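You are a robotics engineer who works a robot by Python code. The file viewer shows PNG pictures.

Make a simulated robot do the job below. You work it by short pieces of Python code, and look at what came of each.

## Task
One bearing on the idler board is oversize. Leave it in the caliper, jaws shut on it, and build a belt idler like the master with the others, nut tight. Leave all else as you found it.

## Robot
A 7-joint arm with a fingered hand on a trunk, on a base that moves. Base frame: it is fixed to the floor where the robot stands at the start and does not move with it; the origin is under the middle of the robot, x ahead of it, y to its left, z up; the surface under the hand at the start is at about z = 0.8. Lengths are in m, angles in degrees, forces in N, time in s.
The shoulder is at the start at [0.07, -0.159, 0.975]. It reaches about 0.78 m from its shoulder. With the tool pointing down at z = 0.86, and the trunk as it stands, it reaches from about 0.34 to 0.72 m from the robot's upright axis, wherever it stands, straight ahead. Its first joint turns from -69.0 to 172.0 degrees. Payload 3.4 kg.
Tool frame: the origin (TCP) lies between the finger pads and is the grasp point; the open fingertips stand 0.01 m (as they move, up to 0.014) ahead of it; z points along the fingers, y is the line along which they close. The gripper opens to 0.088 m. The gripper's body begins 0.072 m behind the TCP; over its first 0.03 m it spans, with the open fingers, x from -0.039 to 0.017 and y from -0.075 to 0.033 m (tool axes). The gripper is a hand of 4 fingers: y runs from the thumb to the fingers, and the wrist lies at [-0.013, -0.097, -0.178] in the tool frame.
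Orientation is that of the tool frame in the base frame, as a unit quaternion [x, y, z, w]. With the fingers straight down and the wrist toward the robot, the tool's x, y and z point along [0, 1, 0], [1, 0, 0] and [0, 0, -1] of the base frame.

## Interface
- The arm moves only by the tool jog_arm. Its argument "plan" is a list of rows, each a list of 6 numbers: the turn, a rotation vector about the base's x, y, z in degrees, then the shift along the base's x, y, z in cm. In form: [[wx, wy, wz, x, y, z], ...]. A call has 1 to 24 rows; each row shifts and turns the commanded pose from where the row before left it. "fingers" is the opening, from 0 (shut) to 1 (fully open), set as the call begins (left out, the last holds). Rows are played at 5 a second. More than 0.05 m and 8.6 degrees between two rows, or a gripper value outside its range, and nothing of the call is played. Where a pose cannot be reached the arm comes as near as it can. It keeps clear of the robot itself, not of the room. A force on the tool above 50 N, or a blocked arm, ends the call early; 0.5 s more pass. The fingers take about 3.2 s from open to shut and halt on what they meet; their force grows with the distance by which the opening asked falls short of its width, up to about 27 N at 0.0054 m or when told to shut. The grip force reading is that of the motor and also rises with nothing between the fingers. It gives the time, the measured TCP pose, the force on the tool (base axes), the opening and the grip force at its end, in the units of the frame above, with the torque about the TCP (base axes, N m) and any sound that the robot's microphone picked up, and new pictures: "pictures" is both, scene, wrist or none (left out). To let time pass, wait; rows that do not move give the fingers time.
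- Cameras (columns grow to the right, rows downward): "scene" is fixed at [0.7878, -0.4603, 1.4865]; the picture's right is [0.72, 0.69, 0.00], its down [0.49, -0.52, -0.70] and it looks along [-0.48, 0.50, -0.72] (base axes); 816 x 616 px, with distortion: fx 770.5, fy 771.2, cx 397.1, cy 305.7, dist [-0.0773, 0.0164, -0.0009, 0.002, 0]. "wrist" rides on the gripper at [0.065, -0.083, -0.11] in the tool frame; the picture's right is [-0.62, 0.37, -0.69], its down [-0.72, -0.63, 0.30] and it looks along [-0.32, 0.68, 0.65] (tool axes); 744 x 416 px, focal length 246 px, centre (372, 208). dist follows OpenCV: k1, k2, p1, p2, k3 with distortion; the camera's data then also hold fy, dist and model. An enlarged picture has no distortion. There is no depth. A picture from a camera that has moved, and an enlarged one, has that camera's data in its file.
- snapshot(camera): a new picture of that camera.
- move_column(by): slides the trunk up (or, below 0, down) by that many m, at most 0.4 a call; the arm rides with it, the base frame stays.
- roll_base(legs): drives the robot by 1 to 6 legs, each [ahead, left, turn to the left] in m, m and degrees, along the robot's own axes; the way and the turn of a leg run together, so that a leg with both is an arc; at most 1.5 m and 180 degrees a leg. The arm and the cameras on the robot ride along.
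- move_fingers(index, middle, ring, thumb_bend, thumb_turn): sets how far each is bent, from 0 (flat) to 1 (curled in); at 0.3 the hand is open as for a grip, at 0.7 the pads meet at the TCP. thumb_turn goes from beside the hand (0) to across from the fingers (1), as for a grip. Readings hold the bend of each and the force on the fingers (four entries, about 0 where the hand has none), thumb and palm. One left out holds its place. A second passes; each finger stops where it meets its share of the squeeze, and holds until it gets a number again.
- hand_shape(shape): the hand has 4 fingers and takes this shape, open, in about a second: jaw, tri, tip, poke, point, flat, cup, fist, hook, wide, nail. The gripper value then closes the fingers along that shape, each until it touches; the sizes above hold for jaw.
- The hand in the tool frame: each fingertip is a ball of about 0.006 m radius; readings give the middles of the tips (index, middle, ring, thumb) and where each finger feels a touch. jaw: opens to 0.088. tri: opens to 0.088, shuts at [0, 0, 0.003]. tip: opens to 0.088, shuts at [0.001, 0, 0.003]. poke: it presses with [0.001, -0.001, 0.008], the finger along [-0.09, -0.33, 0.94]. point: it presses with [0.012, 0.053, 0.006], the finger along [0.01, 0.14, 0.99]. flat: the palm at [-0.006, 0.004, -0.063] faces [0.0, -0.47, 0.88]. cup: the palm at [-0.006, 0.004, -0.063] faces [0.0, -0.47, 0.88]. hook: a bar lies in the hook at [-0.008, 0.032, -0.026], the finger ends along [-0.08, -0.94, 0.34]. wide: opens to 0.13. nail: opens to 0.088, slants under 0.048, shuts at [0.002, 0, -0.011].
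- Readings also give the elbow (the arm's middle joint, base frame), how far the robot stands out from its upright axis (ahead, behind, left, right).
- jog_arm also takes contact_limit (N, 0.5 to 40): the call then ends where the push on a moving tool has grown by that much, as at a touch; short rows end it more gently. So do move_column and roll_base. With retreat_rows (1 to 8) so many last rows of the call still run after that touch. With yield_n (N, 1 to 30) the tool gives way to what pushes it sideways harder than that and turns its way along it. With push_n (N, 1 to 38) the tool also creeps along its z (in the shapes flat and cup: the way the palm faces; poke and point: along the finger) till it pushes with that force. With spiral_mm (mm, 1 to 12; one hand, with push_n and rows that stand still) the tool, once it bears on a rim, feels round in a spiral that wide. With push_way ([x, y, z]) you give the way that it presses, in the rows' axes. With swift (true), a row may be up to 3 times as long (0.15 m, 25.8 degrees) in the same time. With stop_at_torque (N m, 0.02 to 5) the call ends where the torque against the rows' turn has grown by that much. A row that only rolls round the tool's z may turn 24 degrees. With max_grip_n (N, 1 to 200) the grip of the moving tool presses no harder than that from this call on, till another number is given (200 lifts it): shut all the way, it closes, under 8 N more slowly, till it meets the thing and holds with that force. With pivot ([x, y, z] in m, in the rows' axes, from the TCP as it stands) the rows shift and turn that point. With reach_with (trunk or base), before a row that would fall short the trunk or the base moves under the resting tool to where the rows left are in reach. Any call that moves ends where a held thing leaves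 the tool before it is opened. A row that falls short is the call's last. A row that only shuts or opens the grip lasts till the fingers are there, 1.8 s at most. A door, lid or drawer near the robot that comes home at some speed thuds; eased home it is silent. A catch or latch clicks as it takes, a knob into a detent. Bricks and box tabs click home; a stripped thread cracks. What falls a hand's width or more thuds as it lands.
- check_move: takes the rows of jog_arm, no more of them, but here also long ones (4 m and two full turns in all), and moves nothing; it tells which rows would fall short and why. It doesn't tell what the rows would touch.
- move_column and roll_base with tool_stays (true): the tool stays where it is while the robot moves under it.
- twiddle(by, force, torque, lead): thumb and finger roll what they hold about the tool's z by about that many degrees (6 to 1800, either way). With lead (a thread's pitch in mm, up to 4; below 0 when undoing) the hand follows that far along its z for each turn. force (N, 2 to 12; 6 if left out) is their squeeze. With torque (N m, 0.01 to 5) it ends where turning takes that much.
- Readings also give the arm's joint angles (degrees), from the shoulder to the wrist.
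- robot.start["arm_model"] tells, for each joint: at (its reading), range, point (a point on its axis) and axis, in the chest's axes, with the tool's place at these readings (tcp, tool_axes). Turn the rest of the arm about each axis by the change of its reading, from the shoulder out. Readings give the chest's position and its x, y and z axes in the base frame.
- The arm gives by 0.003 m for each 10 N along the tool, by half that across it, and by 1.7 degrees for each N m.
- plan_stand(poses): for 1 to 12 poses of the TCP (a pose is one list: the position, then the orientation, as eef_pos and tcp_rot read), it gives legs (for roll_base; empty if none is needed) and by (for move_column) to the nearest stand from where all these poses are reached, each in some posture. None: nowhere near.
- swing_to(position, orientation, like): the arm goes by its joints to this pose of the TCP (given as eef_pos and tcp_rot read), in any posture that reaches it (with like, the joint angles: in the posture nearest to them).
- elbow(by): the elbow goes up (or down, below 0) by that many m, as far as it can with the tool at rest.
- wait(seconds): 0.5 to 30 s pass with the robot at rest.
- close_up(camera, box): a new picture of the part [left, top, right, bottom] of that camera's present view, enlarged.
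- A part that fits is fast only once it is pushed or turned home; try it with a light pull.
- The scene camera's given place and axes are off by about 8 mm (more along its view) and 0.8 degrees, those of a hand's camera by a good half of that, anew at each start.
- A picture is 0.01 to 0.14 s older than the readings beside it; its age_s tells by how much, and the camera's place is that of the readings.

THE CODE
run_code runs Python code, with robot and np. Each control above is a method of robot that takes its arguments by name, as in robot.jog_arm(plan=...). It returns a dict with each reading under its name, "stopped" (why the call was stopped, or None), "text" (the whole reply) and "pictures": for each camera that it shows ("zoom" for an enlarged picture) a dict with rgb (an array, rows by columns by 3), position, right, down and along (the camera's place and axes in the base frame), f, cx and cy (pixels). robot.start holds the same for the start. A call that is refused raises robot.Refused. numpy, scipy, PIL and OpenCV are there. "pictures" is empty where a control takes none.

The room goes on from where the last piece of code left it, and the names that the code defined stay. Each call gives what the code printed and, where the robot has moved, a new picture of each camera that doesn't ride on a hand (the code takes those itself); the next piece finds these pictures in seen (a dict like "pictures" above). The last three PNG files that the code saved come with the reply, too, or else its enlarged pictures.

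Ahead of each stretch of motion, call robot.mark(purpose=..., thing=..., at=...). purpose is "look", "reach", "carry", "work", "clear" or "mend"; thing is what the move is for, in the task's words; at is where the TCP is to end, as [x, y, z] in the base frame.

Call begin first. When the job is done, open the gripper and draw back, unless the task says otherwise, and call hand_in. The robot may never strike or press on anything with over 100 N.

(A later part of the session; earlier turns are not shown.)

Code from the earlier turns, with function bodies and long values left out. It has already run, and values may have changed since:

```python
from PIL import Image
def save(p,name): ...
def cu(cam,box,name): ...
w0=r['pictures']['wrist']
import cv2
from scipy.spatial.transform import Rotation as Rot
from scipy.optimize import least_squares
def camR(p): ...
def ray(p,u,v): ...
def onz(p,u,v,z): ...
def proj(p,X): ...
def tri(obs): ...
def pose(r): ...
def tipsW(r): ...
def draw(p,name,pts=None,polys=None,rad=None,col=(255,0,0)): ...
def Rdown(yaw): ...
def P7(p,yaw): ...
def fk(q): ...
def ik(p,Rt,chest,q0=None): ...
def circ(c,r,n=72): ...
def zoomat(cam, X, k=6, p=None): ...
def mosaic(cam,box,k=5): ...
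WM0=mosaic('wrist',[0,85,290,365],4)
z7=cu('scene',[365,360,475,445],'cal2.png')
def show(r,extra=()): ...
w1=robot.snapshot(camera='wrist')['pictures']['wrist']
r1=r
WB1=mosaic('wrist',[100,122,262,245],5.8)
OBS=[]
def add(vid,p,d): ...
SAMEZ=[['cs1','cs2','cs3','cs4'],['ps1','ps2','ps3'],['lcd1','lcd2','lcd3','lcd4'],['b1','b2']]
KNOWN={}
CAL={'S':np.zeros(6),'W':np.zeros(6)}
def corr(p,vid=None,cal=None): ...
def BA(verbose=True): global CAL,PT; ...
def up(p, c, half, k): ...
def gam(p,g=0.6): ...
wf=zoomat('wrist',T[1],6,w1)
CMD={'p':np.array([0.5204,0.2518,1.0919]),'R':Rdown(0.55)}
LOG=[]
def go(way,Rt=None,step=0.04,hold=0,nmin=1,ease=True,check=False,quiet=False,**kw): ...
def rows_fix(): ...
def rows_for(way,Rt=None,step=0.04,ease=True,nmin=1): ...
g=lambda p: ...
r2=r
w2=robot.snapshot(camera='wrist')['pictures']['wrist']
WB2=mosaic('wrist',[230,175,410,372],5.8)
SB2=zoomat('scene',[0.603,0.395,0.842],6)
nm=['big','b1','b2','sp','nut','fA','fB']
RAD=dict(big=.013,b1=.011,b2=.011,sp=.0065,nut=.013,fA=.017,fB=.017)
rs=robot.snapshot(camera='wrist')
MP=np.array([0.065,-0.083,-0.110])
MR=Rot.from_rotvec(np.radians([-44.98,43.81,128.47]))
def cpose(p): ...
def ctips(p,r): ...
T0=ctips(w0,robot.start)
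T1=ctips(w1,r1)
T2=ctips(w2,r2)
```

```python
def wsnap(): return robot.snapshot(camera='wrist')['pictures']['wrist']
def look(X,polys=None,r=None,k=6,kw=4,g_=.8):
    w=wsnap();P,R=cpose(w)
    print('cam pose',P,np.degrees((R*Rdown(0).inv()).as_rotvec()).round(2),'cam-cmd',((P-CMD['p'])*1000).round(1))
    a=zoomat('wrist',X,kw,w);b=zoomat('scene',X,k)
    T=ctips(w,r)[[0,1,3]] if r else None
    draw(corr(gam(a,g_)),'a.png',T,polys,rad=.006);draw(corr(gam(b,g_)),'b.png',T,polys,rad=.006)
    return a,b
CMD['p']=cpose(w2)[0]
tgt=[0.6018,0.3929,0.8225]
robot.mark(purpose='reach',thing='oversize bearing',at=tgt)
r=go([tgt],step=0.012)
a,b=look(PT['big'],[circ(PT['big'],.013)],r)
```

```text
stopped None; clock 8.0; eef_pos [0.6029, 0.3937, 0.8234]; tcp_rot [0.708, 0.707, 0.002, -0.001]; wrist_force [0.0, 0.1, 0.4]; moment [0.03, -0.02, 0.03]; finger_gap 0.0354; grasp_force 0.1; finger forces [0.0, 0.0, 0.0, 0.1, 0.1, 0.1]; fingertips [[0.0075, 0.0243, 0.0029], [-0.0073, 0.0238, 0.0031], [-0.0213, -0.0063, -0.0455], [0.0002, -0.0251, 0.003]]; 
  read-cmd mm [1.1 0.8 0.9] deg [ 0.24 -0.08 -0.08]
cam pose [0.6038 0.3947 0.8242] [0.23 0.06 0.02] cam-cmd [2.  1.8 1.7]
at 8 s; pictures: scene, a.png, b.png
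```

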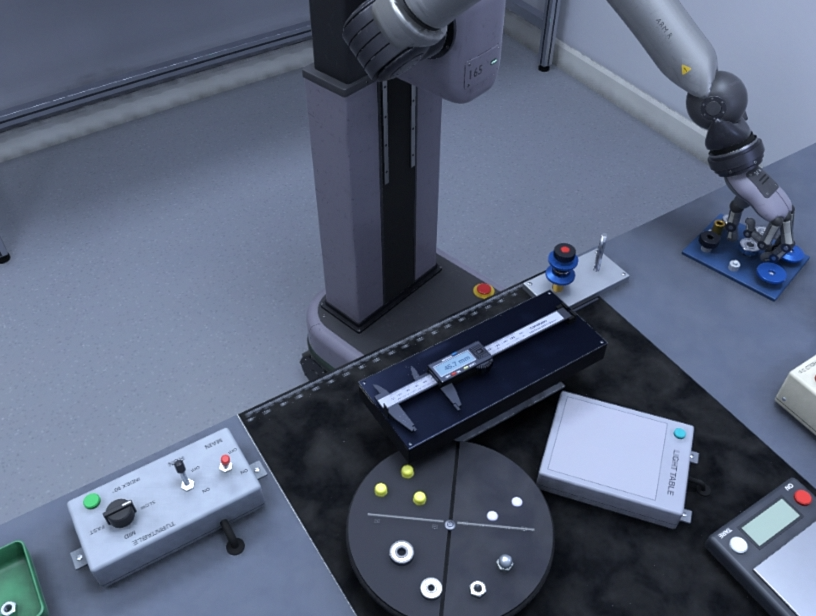

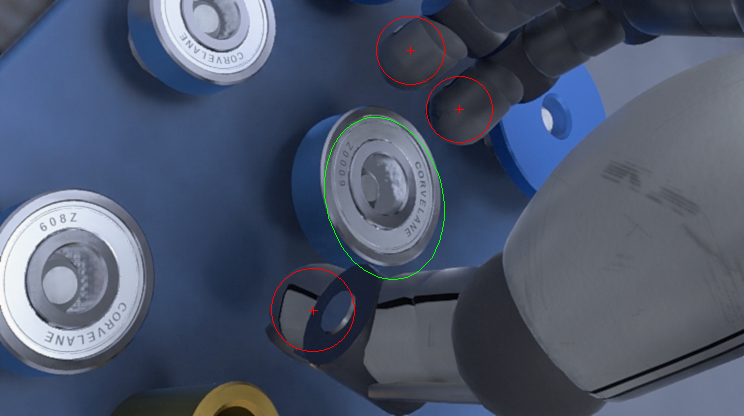

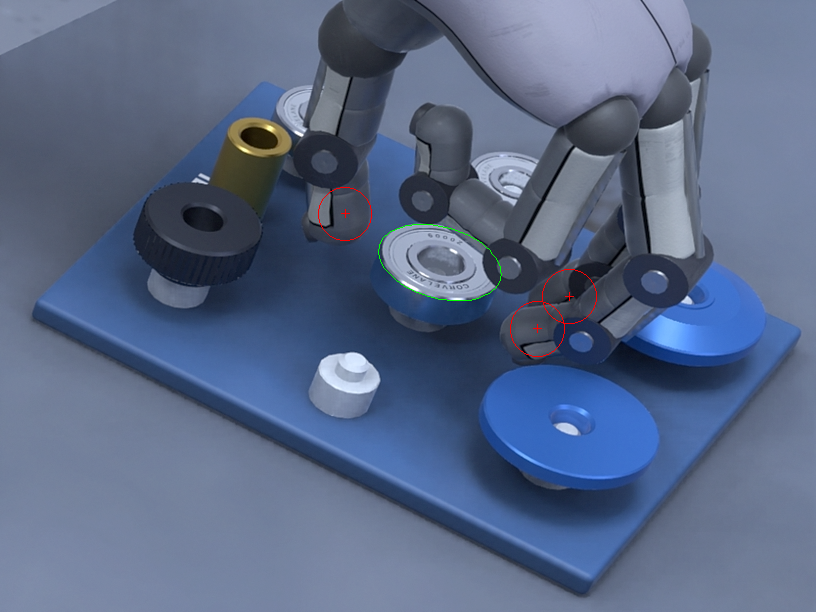

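```python
def topview(p,c,half,res=0.0001):
    n=int(round(half/res));xs=np.arange(-n,n+1)*res
    gx,gy=np.meshgrid(xs,xs)
    X=np.c_[c[0]+gx.ravel(),c[1]-gy.ravel(),np.full(gx.size,c[2])]
    uv=proj(p,X).reshape(2*n+1,2*n+1,2).astype(np.float32)
    return cv2.remap(np.asarray(p['rgb']).astype(np.uint8),uv[...,0],uv[...,1],cv2.INTER_LINEAR)
def edge(im):
    im=cv2.GaussianBlur(np.sqrt(im.astype(np.float32)),(0,0),1.5)
    return np.sqrt(np.sqrt((cv2.Sobel(im,cv2.CV_32F,1,0)**2+cv2.Sobel(im,cv2.CV_32F,0,1)**2).sum(2)))
def match(X,rad,ref,new,search=0.004,rin=0):
    t=edge(topview(ref,X,rad));s=edge(topview(new,X,rad+search))
    n=t.shape[0]//2;yy,xx=np.mgrid[-n:n+1,-n:n+1];m=((np.hypot(xx,yy)<=n)&(np.hypot(xx,yy)>=rin*1e4)).astype(np.float32)
    R=np.nan_to_num(cv2.matchTemplate(s,t,cv2.TM_CCOEFF_NORMED,mask=m),nan=-1,posinf=-1,neginf=-1)
    j,i=np.unravel_index(R.argmax(),R.shape);c=R.shape[0]//2
    return proj(new,X+np.array([(i-c),-(j-c),0])*1e-4)[0],R.max()
REF={}
for k,rad in dict(big=.0125,b1=.011,b2=.011,sp=.0068,nut=.0125,fA=.012,fB=.012).items(): REF[k]=(WB2,2,rad,0.0035)
def locate(names,w=None,k=4,minsc=0.45,vid=None):
    w=w or wsnap();ob=[]
    for n in names:
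        z=zoomat('wrist',PT[n],k,corr(w));p,v,rad,rin=REF[n]
        uv,sc=match(PT[n],rad,corr(p,v),corr(z),rin=rin)
        if sc>minsc: ob.append((n,z,uv,sc))
        else: print('skip',n,round(float(sc),2))
    def f(x):
        cal=dict(CAL);cal['x']=x
        return np.r_[np.ravel([proj(corr(z,'x',cal),PT[n])[0]-uv for n,z,uv,sc in ob])/0.7,x[:3]/0.001,x[3:]/0.0012]
    s=least_squares(f,np.zeros(6),x_scale=.001,loss='soft_l1',f_scale=2)
    P,R=cpose(w);Rn=Rot.from_rotvec(s.x[3:])*R;Pn=np.array(w['position'])+s.x[:3]-Rn.apply(MP)
    print('located',Pn,'minus cmd',((Pn-CMD['p'])*1000).round(1),[(o[0],round(float(o[3]),2),round(float(np.hypot(*s.fun[2*i:2*i+2])*.7),1)) for i,o in enumerate(ob)])
    CAL['x']=s.x
    if vid is not None:
        for n,z,uv,sc in ob: add(vid,z,{n:uv})
    return Pn
P3=locate(['big','b1','b2','sp','nut','fA'],vid=3); w3=wsnap(); r3=r; SB3=b
```

```text
located [0.6029 0.3926 0.8242] minus cmd [ 1.1 -0.3  1.7] [('big', 0.63, 0.5), ('b1', 0.93, 0.1), ('b2', 0.91, 0.3), ('sp', 0.94, 0.3), ('nut', 0.92, 0.3), ('fA', 0.95, 0.9)]
at 8 s; pictures: 064_zoom.png, 065_zoom.png, 066_zoom.png
```

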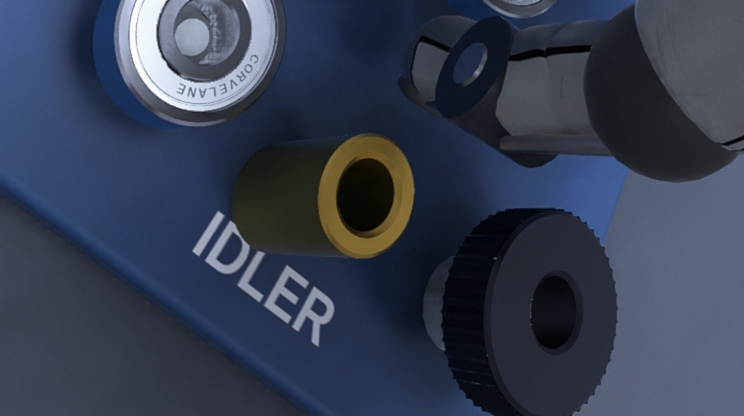

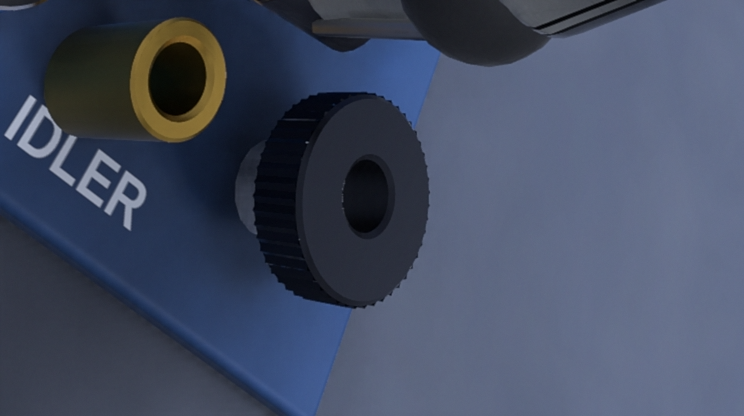

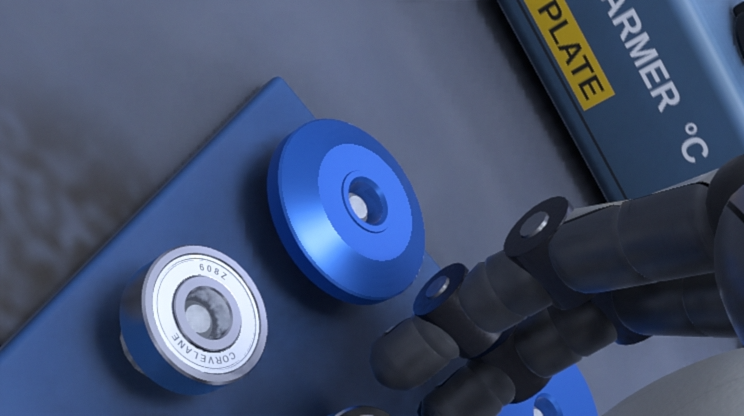

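```python
VP={}  # per view prior mean
def regview(vid,w,r,sig=0.0005):
    VP[vid]=(np.array(r['eef_pos'])-cpose(w)[0])/2
    T=ctips(w,r)
    for i,k in enumerate('imrt'): KNOWN[k+str(vid)]=(T[i],sig,vid,np.array(w['position']))
regview(0,w0,robot.start,.0008);regview(1,w1,r1,.0008);regview(2,w2,r2);regview(3,w3,r3)
add('S',SB3,{'t3':(338,214),'m3':(529,332),'r3':(445,133)})
def BA(verbose=True,only=None):
    global CAL,PT
    names=sorted({o[0] for o in OBS});vids=sorted({o[1] for o in OBS if o[1]!='S'})
    X0=[]
    for n in names:
        ob=[(corr(o[2]),o[3],o[4]) for o in OBS if o[0]==n]
        X0.append(KNOWN[n][0] if n in KNOWN else PT[n] if n in PT else tri(ob)[0] if len(ob)>1 else onz(*ob[0],0.87))
    def unpack(x):
        cal={'S':x[:6],'W':x[6:12]}
        for i,v in enumerate(vids): cal[v]=x[12+6*i:18+6*i]
        return cal,dict(zip(names,x[12+6*len(vids):].reshape(-1,3)))
    def f(x):
        cal,P=unpack(x);res=[];cache={}
        for n,vid,p,u,v in OBS:
            if id(p) not in cache: cache[id(p)]=corr(p,vid,cal)
            res+=list((proj(cache[id(p)],P[n])[0]-[u,v])/(2.0 if n in KNOWN else 0.8))
        res+=list(x[:3]/0.008)+list(x[3:6]/0.012)+list(x[6:9]/0.005)+list(x[9:12]/0.007)
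        for v in vids:
            res+=list((cal[v]-np.r_[VP.get(v,np.zeros(3)),0,0,0])/(np.array([.0015,.0015,.0007,.0015,.0015,.003]) if v==0 else np.array([.0007]*3+[.0015]*3)))
        for g in SAMEZ:
            z=np.array([P[n][2] for n in g if n in P]);res+=list((z-z.mean())/0.0001)
        for n,(X,s,v,c) in KNOWN.items():
            if n in P: res+=list((P[n]-(X+cal[v][:3]+np.cross(cal[v][3:],X-c)))/s)
        return np.array(res)
    x0=np.r_[CAL['S'],CAL['W'],np.ravel([CAL.get(v,np.zeros(6)) for v in vids]),np.ravel(X0)]
    s=least_squares(f,x0,x_scale=0.001,loss='soft_l1',f_scale=2,max_nfev=15)
    CAL,PT2=unpack(s.x);PT.update(PT2)
    sd=np.sqrt(np.diag(np.linalg.inv(s.jac.T@s.jac)));cs,ps=unpack(sd)
    if verbose:
        for k in CAL: print(k,(CAL[k][:3]*1000).round(1),np.degrees(CAL[k][3:]).round(2),'sd',(cs[k][:3]*1000).round(1),np.degrees(cs[k][3:]).round(2))
        for n in names:
            if only is None or n in only: print(n,PT[n],(ps[n]*1000).round(1),[round(float(np.hypot(*s.fun[2*i:2*i+2])),1) for i,o in enumerate(OBS) if o[0]==n])
def vpose(w,vid):
    P,R=cpose(w);Rn=Rot.from_rotvec(CAL[vid][3:])*R;return np.array(w['position'])+CAL[vid][:3]-Rn.apply(MP),Rn
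BA(only=nm+['stud','cs1','cs2','t3','m3','r3','t2','m2','ps1'])
for w,v in ((w1,1),(w2,2),(w3,3)): P,R=vpose(w,v);print(P,np.degrees((R*Rdown(0).inv()).as_rotvec()))
Image.new('RGB',(8,8)).save('x.png')
```

```text
S [-2.8  2.4  2.8] [-0.23 -0.14  0.52] sd [2.2 2.  2.5] [0.14 0.13 0.14]
W [-1.8  0.4 -8. ] [ 0.01 -0.14 -0.27] sd [0.5 0.5 0.5] [0.16 0.13 0.13]
0 [-0.8  1.2  0.5] [-0.03  0.01 -0.06] sd [1.3 1.2 0.7] [0.08 0.08 0.1 ]
1 [-0.  -1.1 -0.4] [-0.    0.    0.04] sd [0.5 0.6 0.6] [0.07 0.07 0.07]
2 [ 0.3  1.3 -0.5] [ 0.03 -0.    0.05] sd [0.5 0.5 0.5] [0.08 0.08 0.07]
3 [-0.6 -0.8 -0.5] [-0.01 -0.   -0.04] sd [0.5 0.5 0.5] [0.08 0.08 0.07]
b1 [0.5594 0.4259 0.8202] [0.6 0.6 0.6] [0.3, 1.2, 0.5, 0.2]
b2 [0.6026 0.4329 0.8202] [0.6 0.6 0.6] [0.6, 0.9, 0.4, 0.5]
big [0.6024 0.3941 0.821 ] [0.6 0.6 0.6] [0.7, 0.3, 1.2, 0.5]
cs1 [ 0.4258 -0.1374  0.8731] [1.5 1.1 1.6] [1.3, 1.4]
cs2 [ 0.5093 -0.1594  0.873 ] [1.4 1.1 1.6] [0.6, 1.0]
fA [0.6458 0.4231 0.8208] [0.6 0.6 0.6] [0.8, 1.5, 0.7, 0.8]
fB [0.6461 0.3651 0.8204] [0.6 0.6 0.6] [0.5, 0.5, 0.2]
m2 [0.6269 0.3889 0.858 ] [0.6 0.6 0.6] [0.1, 0.4]
m3 [0.627  0.3865 0.8204] [0.6 0.7 0.6] [0.2]
nut [0.5586 0.3641 0.8273] [0.5 0.6 0.6] [0.2, 0.4, 0.1, 0.2]
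ps1 [0.4288 0.1479 0.8106] [0.8 0.9 0.6] [0.6, 0.5]
r3 [0.5973 0.3724 0.869 ] [0.6 0.7 0.6] [0.6]
sp [0.5543 0.399  0.8272] [0.6 0.6 0.6] [0.4, 0.9, 0.5, 0.3]
stud [0.4754 0.2261 0.8681] [0.6 0.7 0.6] [0.2, 0.3]
t2 [0.578  0.3969 0.8578] [0.6 0.6 0.6] [0.7, 1.2]
t3 [0.5781 0.3941 0.8208] [0.6 0.7 0.6] [0.3]
[0.5206 0.251  1.0912] [0.0819 0.0359 0.5338]
[0.6031 0.3961 0.8608] [ 0.2568 -0.0487 -0.0188]
[0.6032 0.3938 0.8236] [ 0.2296  0.052  -0.0192]
at 8 s; pictures: x.png
```

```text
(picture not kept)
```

```python
CMD['p']=vpose(w3,3)[0]
r=go([[0.6023,0.3940,0.8217]],fingers=0.36)
P4=locate(['b1','b2','sp','nut','fA'])
Image.new('RGB',(8,8)).save('x.png')
```

```text
stopped None; clock 8.7; eef_pos [0.6028, 0.3924, 0.8222]; tcp_rot [0.708, 0.707, 0.002, -0.001]; wrist_force [0.6, 0.4, 0.2]; moment [0.03, -0.03, 0.02]; finger_gap 0.0314; grasp_force 0.0; finger forces [0.0, 0.0, 0.0, 0.1, 0.0, 0.1]; fingertips [[0.0069, 0.0218, 0.0026], [-0.0074, 0.0212, 0.0026], [-0.0213, -0.0063, -0.0455], [-0.0004, -0.0208, 0.002]]; 
  read-cmd mm [ 0.5 -1.6  0.5] deg [ 0.24 -0.08 -0.08]
located [0.6023 0.3936 0.8218] minus cmd [ 0.  -0.4  0.1] [('b1', 0.92, 0.3), ('b2', 0.9, 0.5), ('sp', 0.93, 0.3), ('nut', 0.91, 0.2), ('fA', 0.95, 0.4)]
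at 9 s; pictures: scene, x.png
```

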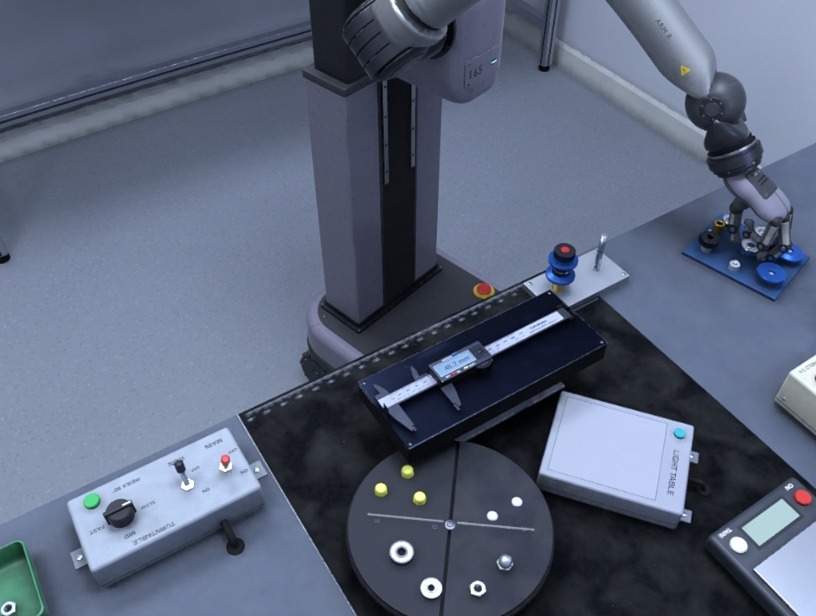

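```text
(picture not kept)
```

```python
r=go([[0.6023,0.3943,0.8211]],fingers=0.0,max_grip_n=8,hold=3)
print(r['text'])
P4=locate(['b1','b2','sp','nut','fA'])
a,b=look(PT['big'],[circ(PT['big'],.013)],None,kw=5)
```

```text
stopped None; clock 10.4; eef_pos [0.6021, 0.3942, 0.8216]; tcp_rot [0.708, 0.707, 0.002, -0.001]; wrist_force [0.6, 0.0, 0.1]; moment [0.01, 0.01, 0.02]; finger_gap 0.0213; grasp_force 8.3; finger forces [3.7, 3.7, 0.0, 0.0, 7.1, 0.1]; fingertips [[0.0071, 0.0163, 0.0024], [-0.0071, 0.0151, 0.0031], [-0.0211, -0.0052, -0.0523], [0.0007, -0.0179, 0.0023]]; 
  read-cmd mm [-0.2 -0.1  0.5] deg [ 0.24 -0.08 -0.08]
clock: 10.4
eef_pos: [0.6021, 0.3942, 0.8216]
tcp_rot: [0.708, 0.707, 0.002, -0.001]
wrist_force: [0.6, 0.0, 0.1]
mean force: [-0.25, -0.06, 0.28]
moment: [0.01, 0.01, 0.02]
finger_gap: 0.0213
grasp_force: 8.3
shape: tri
bend: [0.61, 0.62, 0.99, 0.59, 1.0]
finger forces: [3.7, 3.7, 0.0, 0.0, 7.1, 0.1]
fingertips: [[0.0071, 0.0163, 0.0024], [-0.0071, 0.0151, 0.0031], [-0.0211, -0.0052, -0.0523], [0.0007, -0.0179, 0.0023]]
touch: [[0.0064, 0.0117, 0.003], [-0.0066, 0.012, 0.0028], -, [0.0001, -0.0127, 0.0022]]
joint angles: [140.1, -16.4, 4.6, 88.3, -3.9, -14.2, 21.3]
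elbow: [0.2635, 0.3472, 1.1626]
joints allow a turn about the tool's z of: [0.0, -100.0]
trunk travel left (down, up): [-0.598, 0.242]
robot x, y, heading: [-0.0039, 0.4221, 0.6]
stands out: [0.651, 0.225, 0.248, 0.249]
chest position: [-0.0015, 0.4212, 0.9759]
chest axes: [[1.0, 0.0088, -0.0008], [-0.0088, 1.0, 0.0005], [0.0008, -0.0004, 1.0]]
located [0.6016 0.3948 0.8208] minus cmd [-0.7  0.5 -0.3] [('b1', 0.84, 0.3), ('b2', 0.84, 0.4), ('sp', 0.94, 0.4), ('nut', 0.9, 0.2), ('fA', 0.94, 1.1)]
cam pose [0.6028 0.3952 0.8218] [ 0.23 -0.02  0.11] cam-cmd [0.5 0.9 0.7]
at 10 s; pictures: scene, a.png, b.png
```

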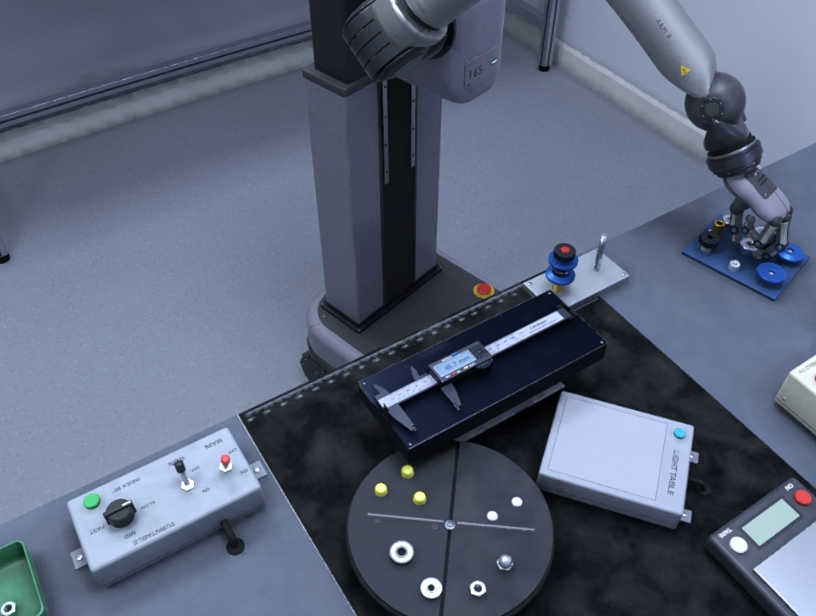

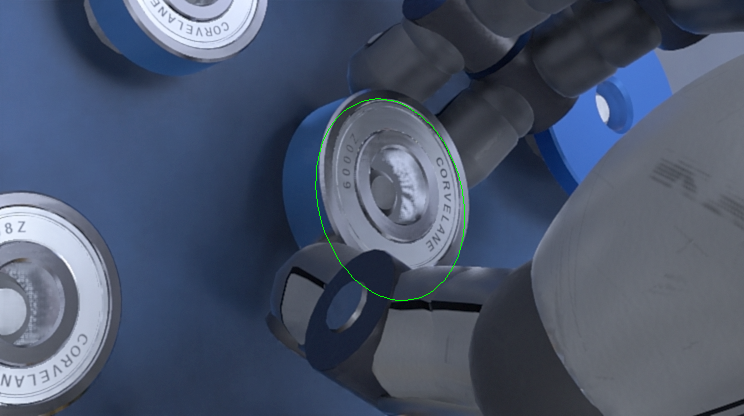

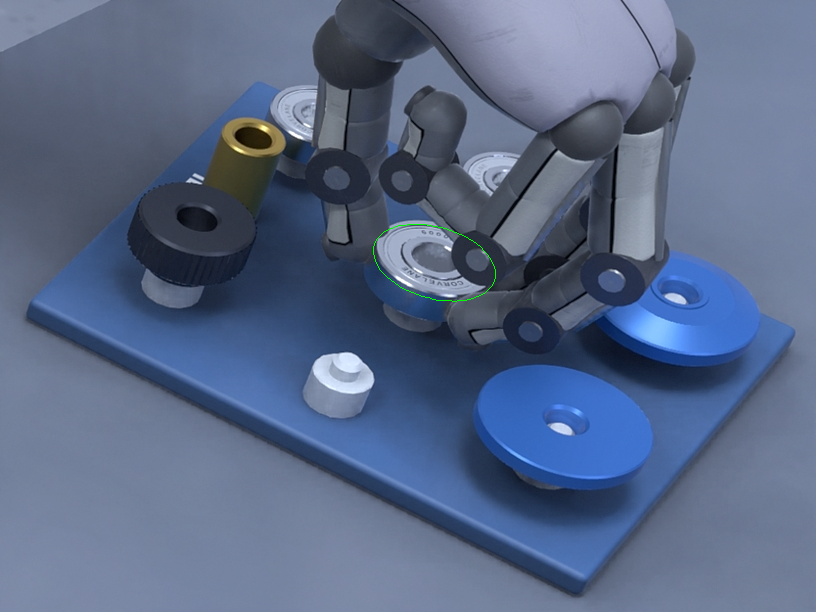

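```python
BIG_W=a; BIG_touch=r['touch']
cp={'fj_root':((252,314),(750,865)),'fj_tip':((384,502),(880,783)),'mj_tip':((683,363),(790,644)),'mj_root':((557,205),(668,704)),'fj_step':((364,467),(862,793)),'mj_step':((646,318),(763,656))}
for k,(a_,b_) in cp.items():
    X,e=tri([(corr(z7),*a_),(corr(WM0,0),*b_)]); PT[k]=X; print(k,X,np.round(e,4))
ub=PT['cs3']-PT['cs2'];ub/=np.linalg.norm(ub);uj=np.array([ub[1],-ub[0],0]);yawC=np.degrees(np.arctan2(uj[1],uj[0]));print(ub,uj,yawC)
for k in cp: print(k,(PT[k]-PT['fj_root'])@uj,(PT[k]-PT['fj_root'])@ub)
SC=mosaic('scene',[350,320,520,460],5.8)
tv=topview(corr(gam(WM0),0),np.array([0.49,-0.085,0.878]),0.085,0.0002); Image.fromarray(tv).save('tv.png')
tv=topview(corr(gam(SC)),np.array([0.49,-0.085,0.889]),0.085,0.0002); Image.fromarray(tv).save('tv2.png')
save(gam(SC),'SC.png')
```

```text
fj_root [ 0.4729 -0.1372  0.8805] [0.0001 0.0001]
fj_tip [ 0.5057 -0.1468  0.8788] [0.0002 0.0002]
mj_tip [ 0.5196 -0.1026  0.8783] [0.0003 0.0003]
mj_root [ 0.4906 -0.0947  0.88  ] [0.0001 0.0001]
fj_step [ 0.5007 -0.145   0.8801] [0. 0.]
mj_step [ 0.5123 -0.1009  0.8802] [0.0003 0.0003]
[0.2561 0.9667 0.    ] [ 0.9667 -0.2561  0.    ] -14.835947691414049
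fj_root 0.0 0.0
fj_tip 0.034162167610829304 -0.0008283054241991884
mj_tip 0.03629984875681937 0.04543549657041839
mj_root 0.006248655464786343 0.04563677453861564
fj_step 0.028889704573702248 -0.00042981549562721863
mj_step 0.028769511642337365 0.04521491920060276
at 10 s; pictures: tv.png, tv2.png, SC.png
```

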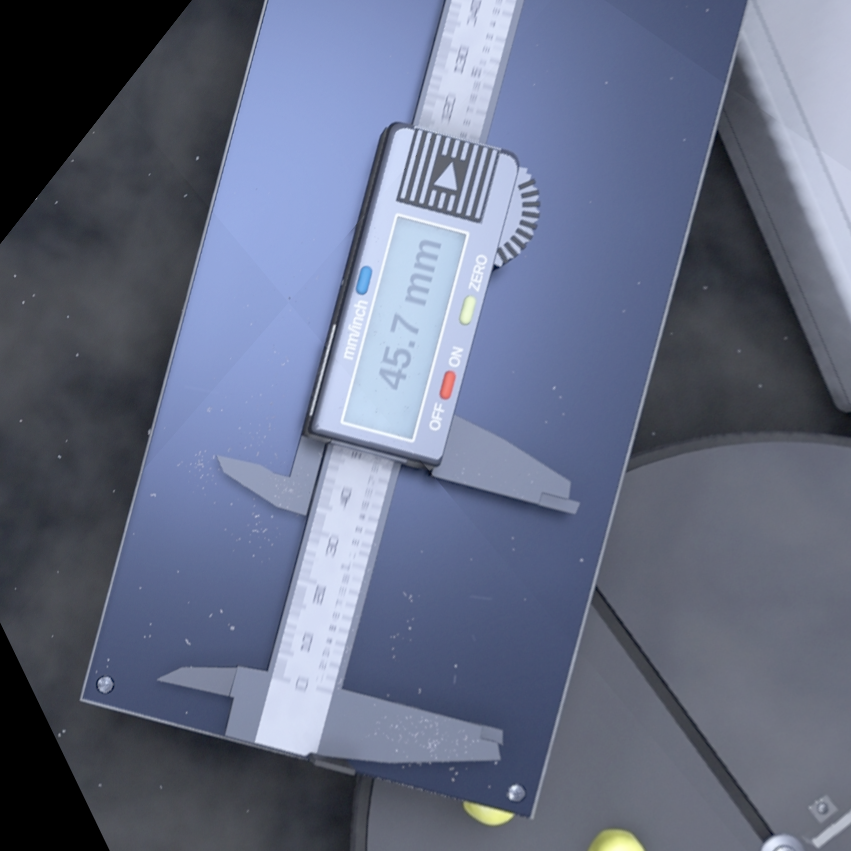

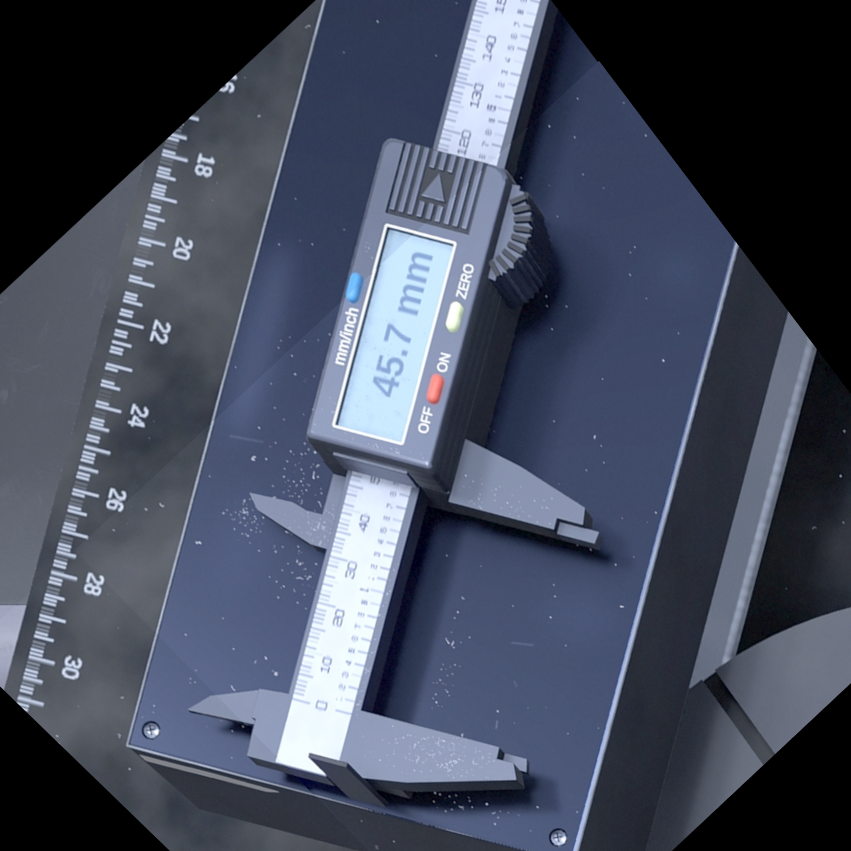

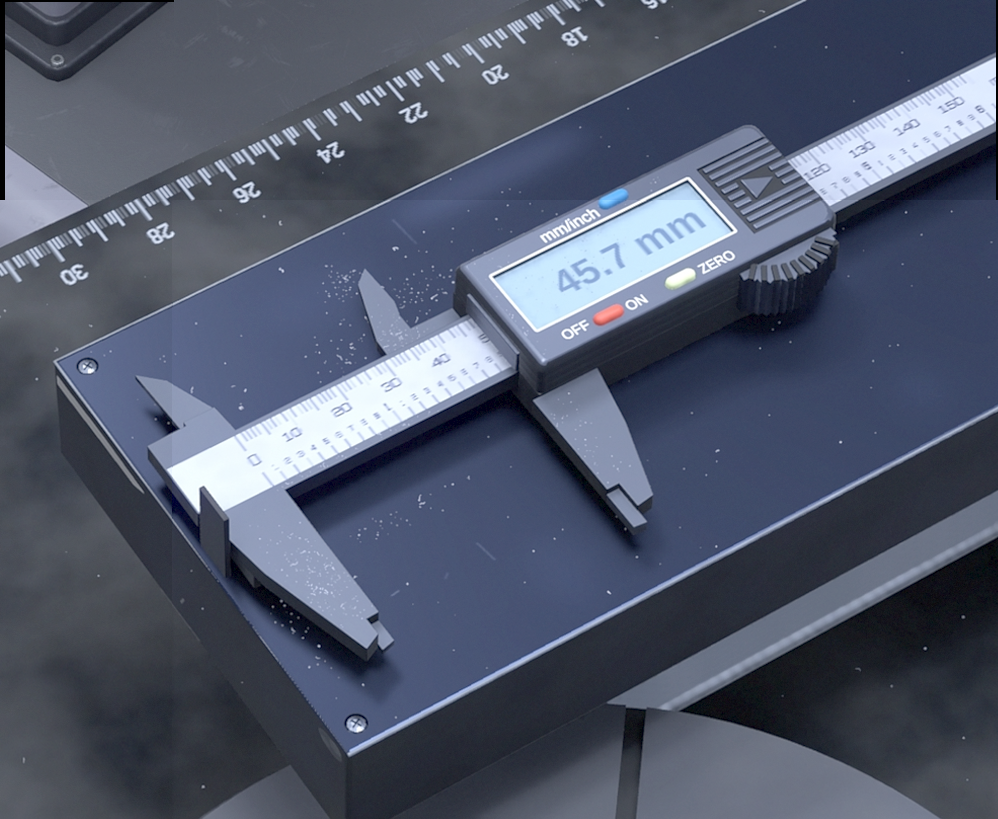

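```python
Bc=PT['fj_root']+0.0265*uj+0.0232*ub; print(Bc)
CMD['p']=np.array([0.6019,0.3946,0.8209])
way=[[0.6019,0.3946,0.875],[0.575,0.25,0.94],[Bc[0]+0.003,Bc[1]+0.015,0.945],[Bc[0],Bc[1],0.905]]
rows=rows_for(way,Rdown(-45));print(rows.round(2))
go(way,Rdown(-45),check=True)
```

```text
[ 0.5044 -0.1216  0.8805]
[[ 0.    0.   -1.11  0.    0.    1.48]
 [ 0.    0.   -2.38 -0.14 -0.76  3.02]
 [ 0.    0.   -3.17 -0.61 -3.27  2.52]
 [ 0.    0.   -3.17 -0.69 -3.73  1.87]
 [ 0.    0.   -3.17 -0.72 -3.88  1.52]
 [ 0.    0.   -3.17 -0.75 -4.    1.14]
 [ 0.    0.   -3.17 -0.78 -4.14  0.38]
 [ 0.    0.   -3.17 -0.79 -4.16  0.1 ]
 [ 0.    0.   -3.17 -0.79 -4.16  0.06]
 [ 0.    0.   -3.17 -0.79 -4.16  0.06]
 [ 0.    0.   -3.17 -0.79 -4.16  0.06]
 [ 0.    0.   -3.17 -0.79 -4.16  0.06]
 [ 0.    0.   -3.17 -0.79 -4.16  0.01]
 [ 0.    0.   -3.17 -0.78 -4.11 -0.49]
 [ 0.    0.   -2.38 -0.43 -2.25 -2.  ]
 [ 0.    0.   -1.11 -0.1  -0.52 -1.38]]
every row is in reach
fingertips at the last pose, as now bent (base frame): [[0.52, -0.128, 0.903], [0.509, -0.137, 0.903], [0.485, -0.132, 0.958], [0.492, -0.11, 0.904]]
at 10 s; pictures: scene
```

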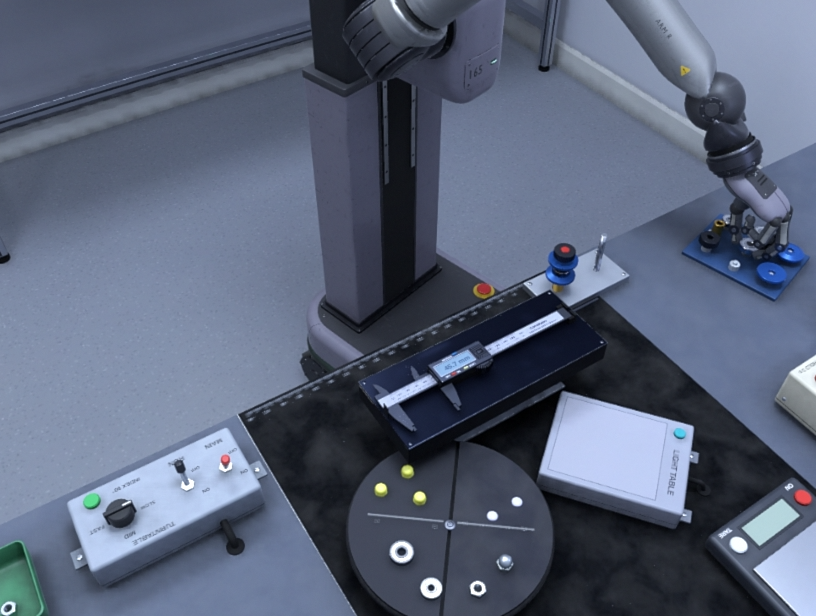

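```python
def go(way,Rt=None,step=0.04,hold=0,nmin=1,ease=True,check=False,quiet=False,pre=(),post=(),**kw):
    p0=CMD['p'].copy();pre=[list(map(float,x)) for x in pre];post=[list(map(float,x)) for x in post]
    if pre: CMD['p']=p0+np.array(pre)[:,3:].sum(0)/100
    rows=pre+rows_for(way,Rt,step,ease,nmin).round(4).tolist()+post+[[0]*6]*hold
    CMD['p']=p0
    if check:
        print(len(rows),robot.check_move(plan=rows)['text']);return
    r=robot.jog_arm(plan=rows,**kw)
    if r['stopped']:
        CMD['p']=np.array(r['eef_pos'])
        if Rt is not None: CMD['R']=pose(r)[1]
    else:
        CMD['p']=p0+np.array(rows)[:,3:].sum(0)/100
        if Rt is not None: CMD['R']=Rt
    LOG.append((CMD['p'].copy(),r))
    if not quiet:
        show(r,['touch','mean force']); print('  read-cmd mm',((np.array(r['eef_pos'])-CMD['p'])*1000).round(1),'deg',np.degrees((pose(r)[1]*CMD['R'].inv()).as_rotvec()).round(2))
    return r
LIFT=[[0,0,0,0,0,0.3],[0,0,0,0,0,0.7]]
robot.mark(purpose='carry',thing='oversize bearing',at=[float(Bc[0]),float(Bc[1]),0.882])
r=go(way,Rdown(-45),pre=LIFT); r5=r; w5=wsnap()
a,b=look([Bc[0],Bc[1],0.89],[circ([Bc[0],Bc[1],0.8805],.013)],r,kw=2,k=5)
print(r['joint angles'])
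```

```text
stopped None; clock 14.6; eef_pos [0.504, -0.1219, 0.9057]; tcp_rot [0.925, 0.381, -0.001, 0.001]; wrist_force [-0.3, -0.6, -0.2]; moment [0.06, 0.03, 0.03]; finger_gap 0.0213; grasp_force 7.9; finger forces [3.6, 3.8, 0.1, 0.1, 7.2, 0.0]; fingertips [[0.0071, 0.0163, 0.0024], [-0.0071, 0.0151, 0.0031], [-0.0209, -0.0041, -0.056], [0.0007, -0.0179, 0.0023]]; touch [[0.0056, 0.0126, 0.0032], [-0.0054, 0.0117, 0.0031], None, [0.0001, -0.0128, 0.0018]]; mean force None; 
  read-cmd mm [-0.4 -0.3  0.7] deg [-0.15  0.06 -0.23]
cam pose [ 0.5047 -0.1217  0.9059] [ -0.1    0.14 -45.25] cam-cmd [ 0.2 -0.1  0.9]
[150.2, 27.9, -32.6, 73.2, -11.8, -30.4, 10.7]
at 15 s; pictures: scene, a.png, b.png
```

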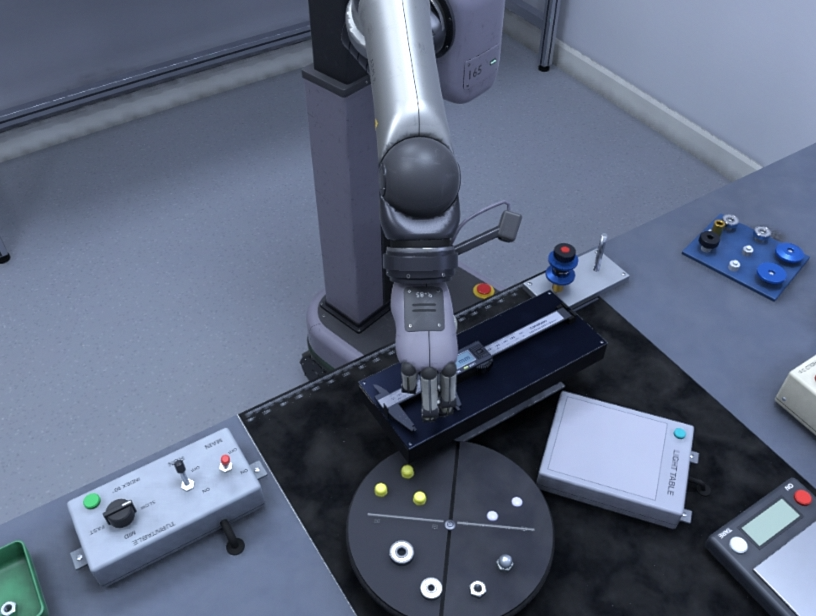

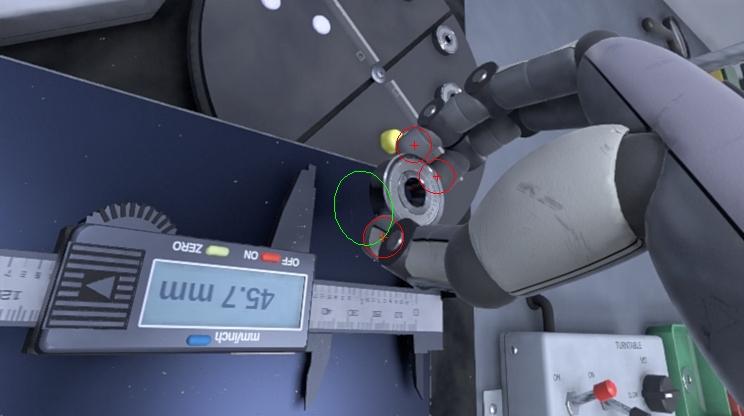

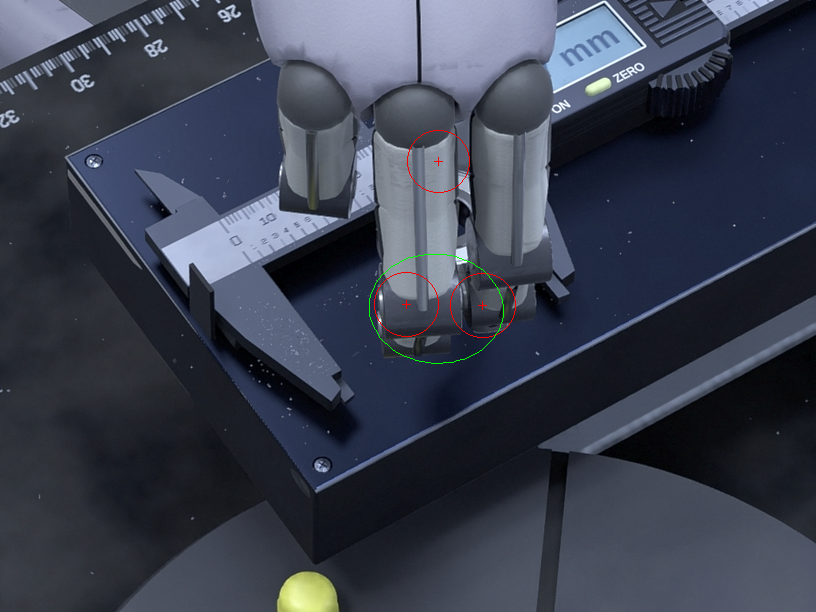

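```python
WC5=mosaic('wrist',[190,100,450,414],4)
names=['red','zero','blue','lcd1','lcd2','lcd3','lcd4','mj_tip','mj_root','tipin1','tipin2','cs1','tt','wh1','wh2']
draw(corr(gam(WC5,.7)),'a.png',[PT[n] for n in names])
for n in names: print(n,proj(corr(WC5),PT[n])[0].round(1), match(PT[n],0.004,corr(WM0,0),corr(WC5)))
```

```text
red [412.9 736.3] (array([420.5983, 730.4365]), np.float32(0.7953802))
zero [306.2 722.7] (array([316.133 , 716.3107]), np.float32(0.8720199))
blue [266.8 905.4] (array([276.0451, 895.5658]), np.float32(0.6849055))
lcd1 [476.8 879.9] (array([483.2281, 872.3875]), np.float32(0.7018193))
lcd2 [144.  875.9] (array([160.9364, 866.2141]), np.float32(0.8138955))
lcd3 [177.6 740.3] (array([192.3357, 733.6825]), np.float32(0.83337146))
lcd4 [488.5 772. ] (array([495.3493, 766.8198]), np.float32(0.665199))
mj_tip [500.9 552.3] (array([510.805 , 550.1914]), np.float32(0.8732299))
mj_root [484.5 735.6] (array([466.06  , 743.8048]), np.float32(0.31816038))
tipin1 [ 723.3 1022.1] (array([ 721.7434, 1012.5292]), np.float32(0.49049997))
tipin2 [ 485.7 1046.5] (array([ 474.4001, 1023.1927]), np.float32(0.40586597))
cs1 [ 720.5 1083.9] (array([ 723.2842, 1075.982 ]), np.float32(0.8839943))
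tt [632.9 363.4] (array([639.4989, 363.0072]), np.float32(0.42521515))
wh1 [413.8 214.2] (array([422.3318, 215.4813]), np.float32(0.83144134))
wh2 [517.  265.7] (array([523.2352, 270.8277]), np.float32(0.84874415))
at 15 s; pictures: a.png
```

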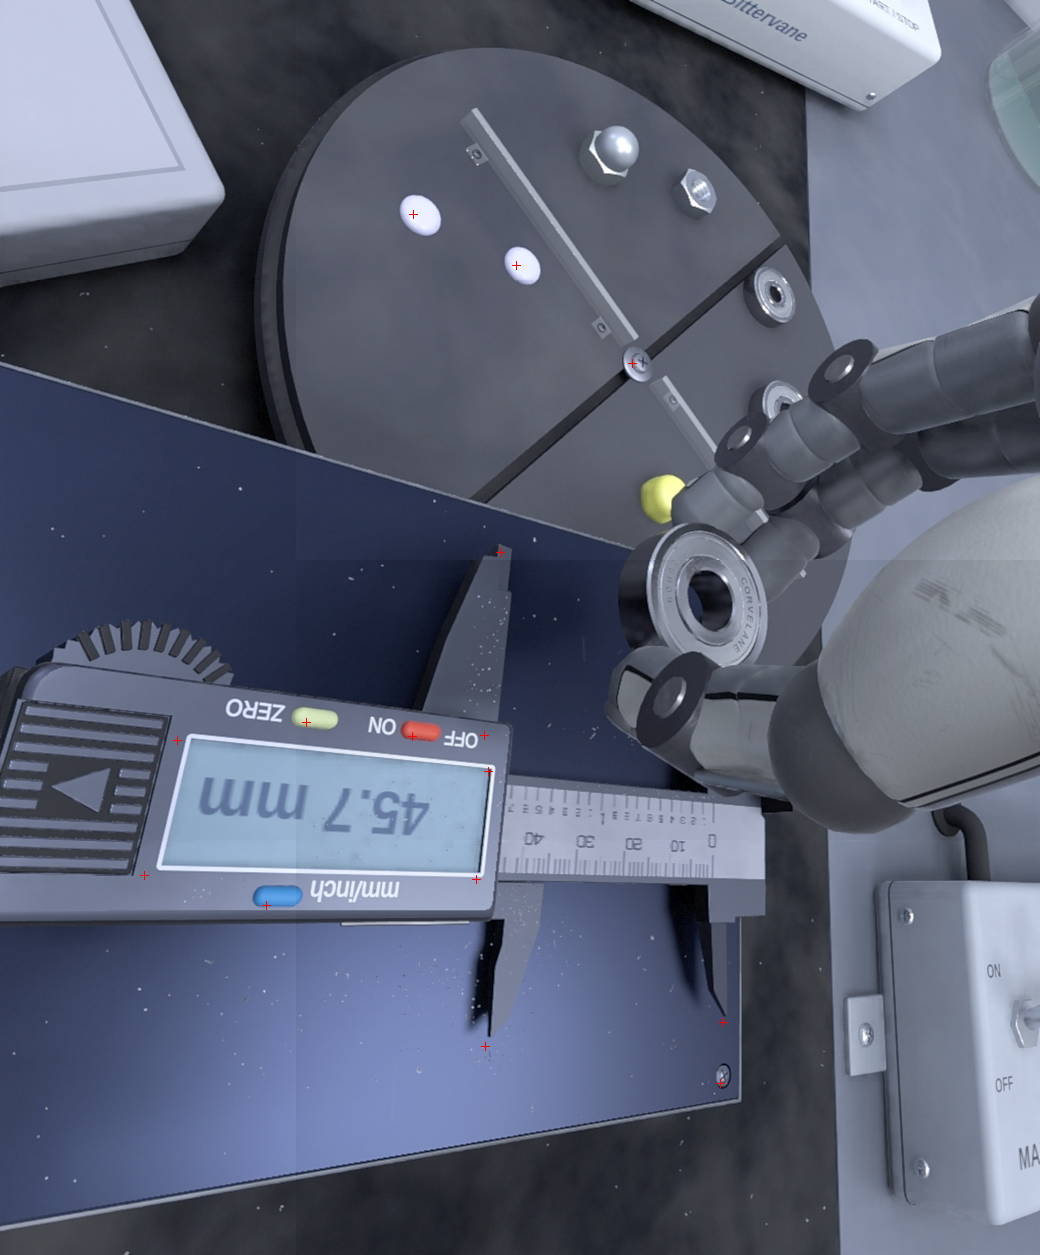

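```python
add(5,WC5,{'red':(420.6,731),'zero':(315,718),'blue':(277,896),'lcd1':(484,877),'lcd2':(157,869),'lcd3':(189,734),'lcd4':(495,766),'mj_tip':(511,548),'tipin1':(726,1017),'tipin2':(492,1037),'cs1':(723,1076),'tt':(639,363),'wh1':(420.5,215),'wh2':(522.5,266)})
add('S',z7,{k:v[0] for k,v in cp.items()}); add(0,WM0,{k:v[1] for k,v in cp.items()})
regview(5,w5,r5)
BA(only=nm+['stud','cs1','cs2','cs3','ps1','lcd1','lcd2','lcd3','red']+list(cp))
P,R=vpose(w5,5);print(P,np.degrees((R*Rdown(0).inv()).as_rotvec()))
ub=PT['cs3']-PT['cs2'];ub[2]=0;ub/=np.linalg.norm(ub);uj=np.array([ub[1],-ub[0],0])
def calc(X): d=np.array(X)-PT['fj_root'];return (np.array([d@uj,d@ub,X[2]-PT['cs1'][2]])*1000).round(1)
print('tcp',calc(P),[calc(P+R.apply(t)) for t in r5['fingertips']])
def tcirc(p,c,rad,tilt=(0,0)):
    # circle in the tool frame, placed by the picture's own pose
    P,R=cpose(p);L=Rot.from_rotvec(np.radians([tilt[0],tilt[1],0])).apply(circ([0,0,0],rad))+c;return P+R.apply(L)
a=zoomat('wrist',cpose(w5)[0],5,corr(w5))
c=np.array([0,0.0004,-0.0009])
draw(corr(gam(a,.7)),'a.png',None,[tcirc(a,c,.0127),tcirc(a,c+[0,0,.0077],.013),tcirc(a,c,.0053)])
draw(corr(gam(BIG_W,.7)),'b.png',None,[tcirc(BIG_W,c,.0127),tcirc(BIG_W,c+[0,0,.0077],.013),tcirc(BIG_W,c,.0053)])
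```

```text
S [-3.4  3.3  1.3] [-0.21 -0.15  0.51] sd [1.5 1.7 2.1] [0.13 0.1  0.1 ]
W [-1.7  0.4 -8.4] [ 0.01 -0.18 -0.34] sd [0.4 0.4 0.4] [0.13 0.11 0.11]
0 [-0.7  0.3  0.5] [-0.05 -0.02 -0.09] sd [0.8 0.8 0.5] [0.08 0.07 0.08]
1 [-0.  -1.5 -0.2] [ 0.01 -0.03  0.02] sd [0.5 0.6 0.5] [0.07 0.07 0.06]
2 [ 0.4  1.3 -0.7] [0.04 0.   0.03] sd [0.5 0.5 0.5] [0.08 0.08 0.06]
3 [-0.6 -0.8 -0.8] [ 0.    0.   -0.05] sd [0.5 0.5 0.5] [0.08 0.08 0.07]
5 [-0.4  0.4  0.2] [0.04 0.05 0.05] sd [0.6 0.6 0.6] [0.08 0.08 0.07]
b1 [0.5592 0.4259 0.8199] [0.6 0.6 0.6] [0.2, 1.1, 0.4, 0.2]
b2 [0.6025 0.433  0.8199] [0.6 0.6 0.6] [0.6, 1.0, 0.4, 0.5]
big [0.6024 0.3941 0.8208] [0.6 0.6 0.5] [0.6, 0.2, 1.2, 0.6]
cs1 [ 0.4257 -0.1384  0.8727] [0.8 0.7 0.9] [2.0, 0.8, 0.9]
cs2 [ 0.5093 -0.1604  0.8727] [0.7 0.7 0.9] [0.6, 1.0]
cs3 [0.5706 0.0715 0.8727] [0.5 0.8 0.9] [0.8, 0.5]
fA [0.6458 0.4232 0.8205] [0.6 0.6 0.6] [0.8, 1.7, 0.7, 0.7]
fB [0.6462 0.3651 0.8201] [0.6 0.6 0.6] [0.6, 0.5, 0.3]
fj_root [ 0.4729 -0.1382  0.8802] [0.7 0.7 0.9] [0.4, 0.7]
fj_step [ 0.5007 -0.1461  0.8798] [0.7 0.7 0.9] [0.0, 0.0]
fj_tip [ 0.5058 -0.1477  0.8785] [0.7 0.7 0.9] [0.4, 1.0]
lcd1 [ 0.4716 -0.0863  0.889 ] [0.7 0.6 0.9] [2.0, 2.8, 1.8]
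lcd2 [ 0.4822 -0.0459  0.8889] [0.6 0.6 0.9] [2.3, 1.4, 0.6]
lcd3 [ 0.4963 -0.0497  0.8889] [0.6 0.6 0.9] [1.4, 1.1, 0.3]
mj_root [ 0.4905 -0.0957  0.8798] [0.7 0.6 0.9] [0.4, 0.7]
mj_step [ 0.5121 -0.102   0.8799] [0.7 0.7 0.9] [0.9, 2.8]
mj_tip [ 0.5198 -0.1038  0.8786] [0.6 0.7 0.9] [1.3, 1.7, 2.6]
nut [0.5585 0.364  0.8271] [0.5 0.6 0.5] [0.3, 0.5, 0.2, 0.2]
ps1 [0.4286 0.1473 0.8103] [0.6 0.8 0.6] [0.6, 0.5]
red [ 0.4922 -0.0788  0.8892] [0.6 0.6 0.9] [0.4, 0.1, 0.3]
sp [0.5542 0.3989 0.827 ] [0.6 0.6 0.6] [0.2, 0.8, 0.4, 0.4]
stud [0.4753 0.2256 0.8679] [0.5 0.6 0.5] [0.2, 0.2]
[ 0.5043 -0.1212  0.9061] [ -0.0729   0.2006 -45.2022]
tcp [26.  24.5 33.4] [array([43.7, 22.3, 30.9]), array([35.4, 10.7, 30.3]), array([12.1,  8.6, 89.4]), array([10.9, 34.1, 31.1])]
at 15 s; pictures: a.png, b.png
```

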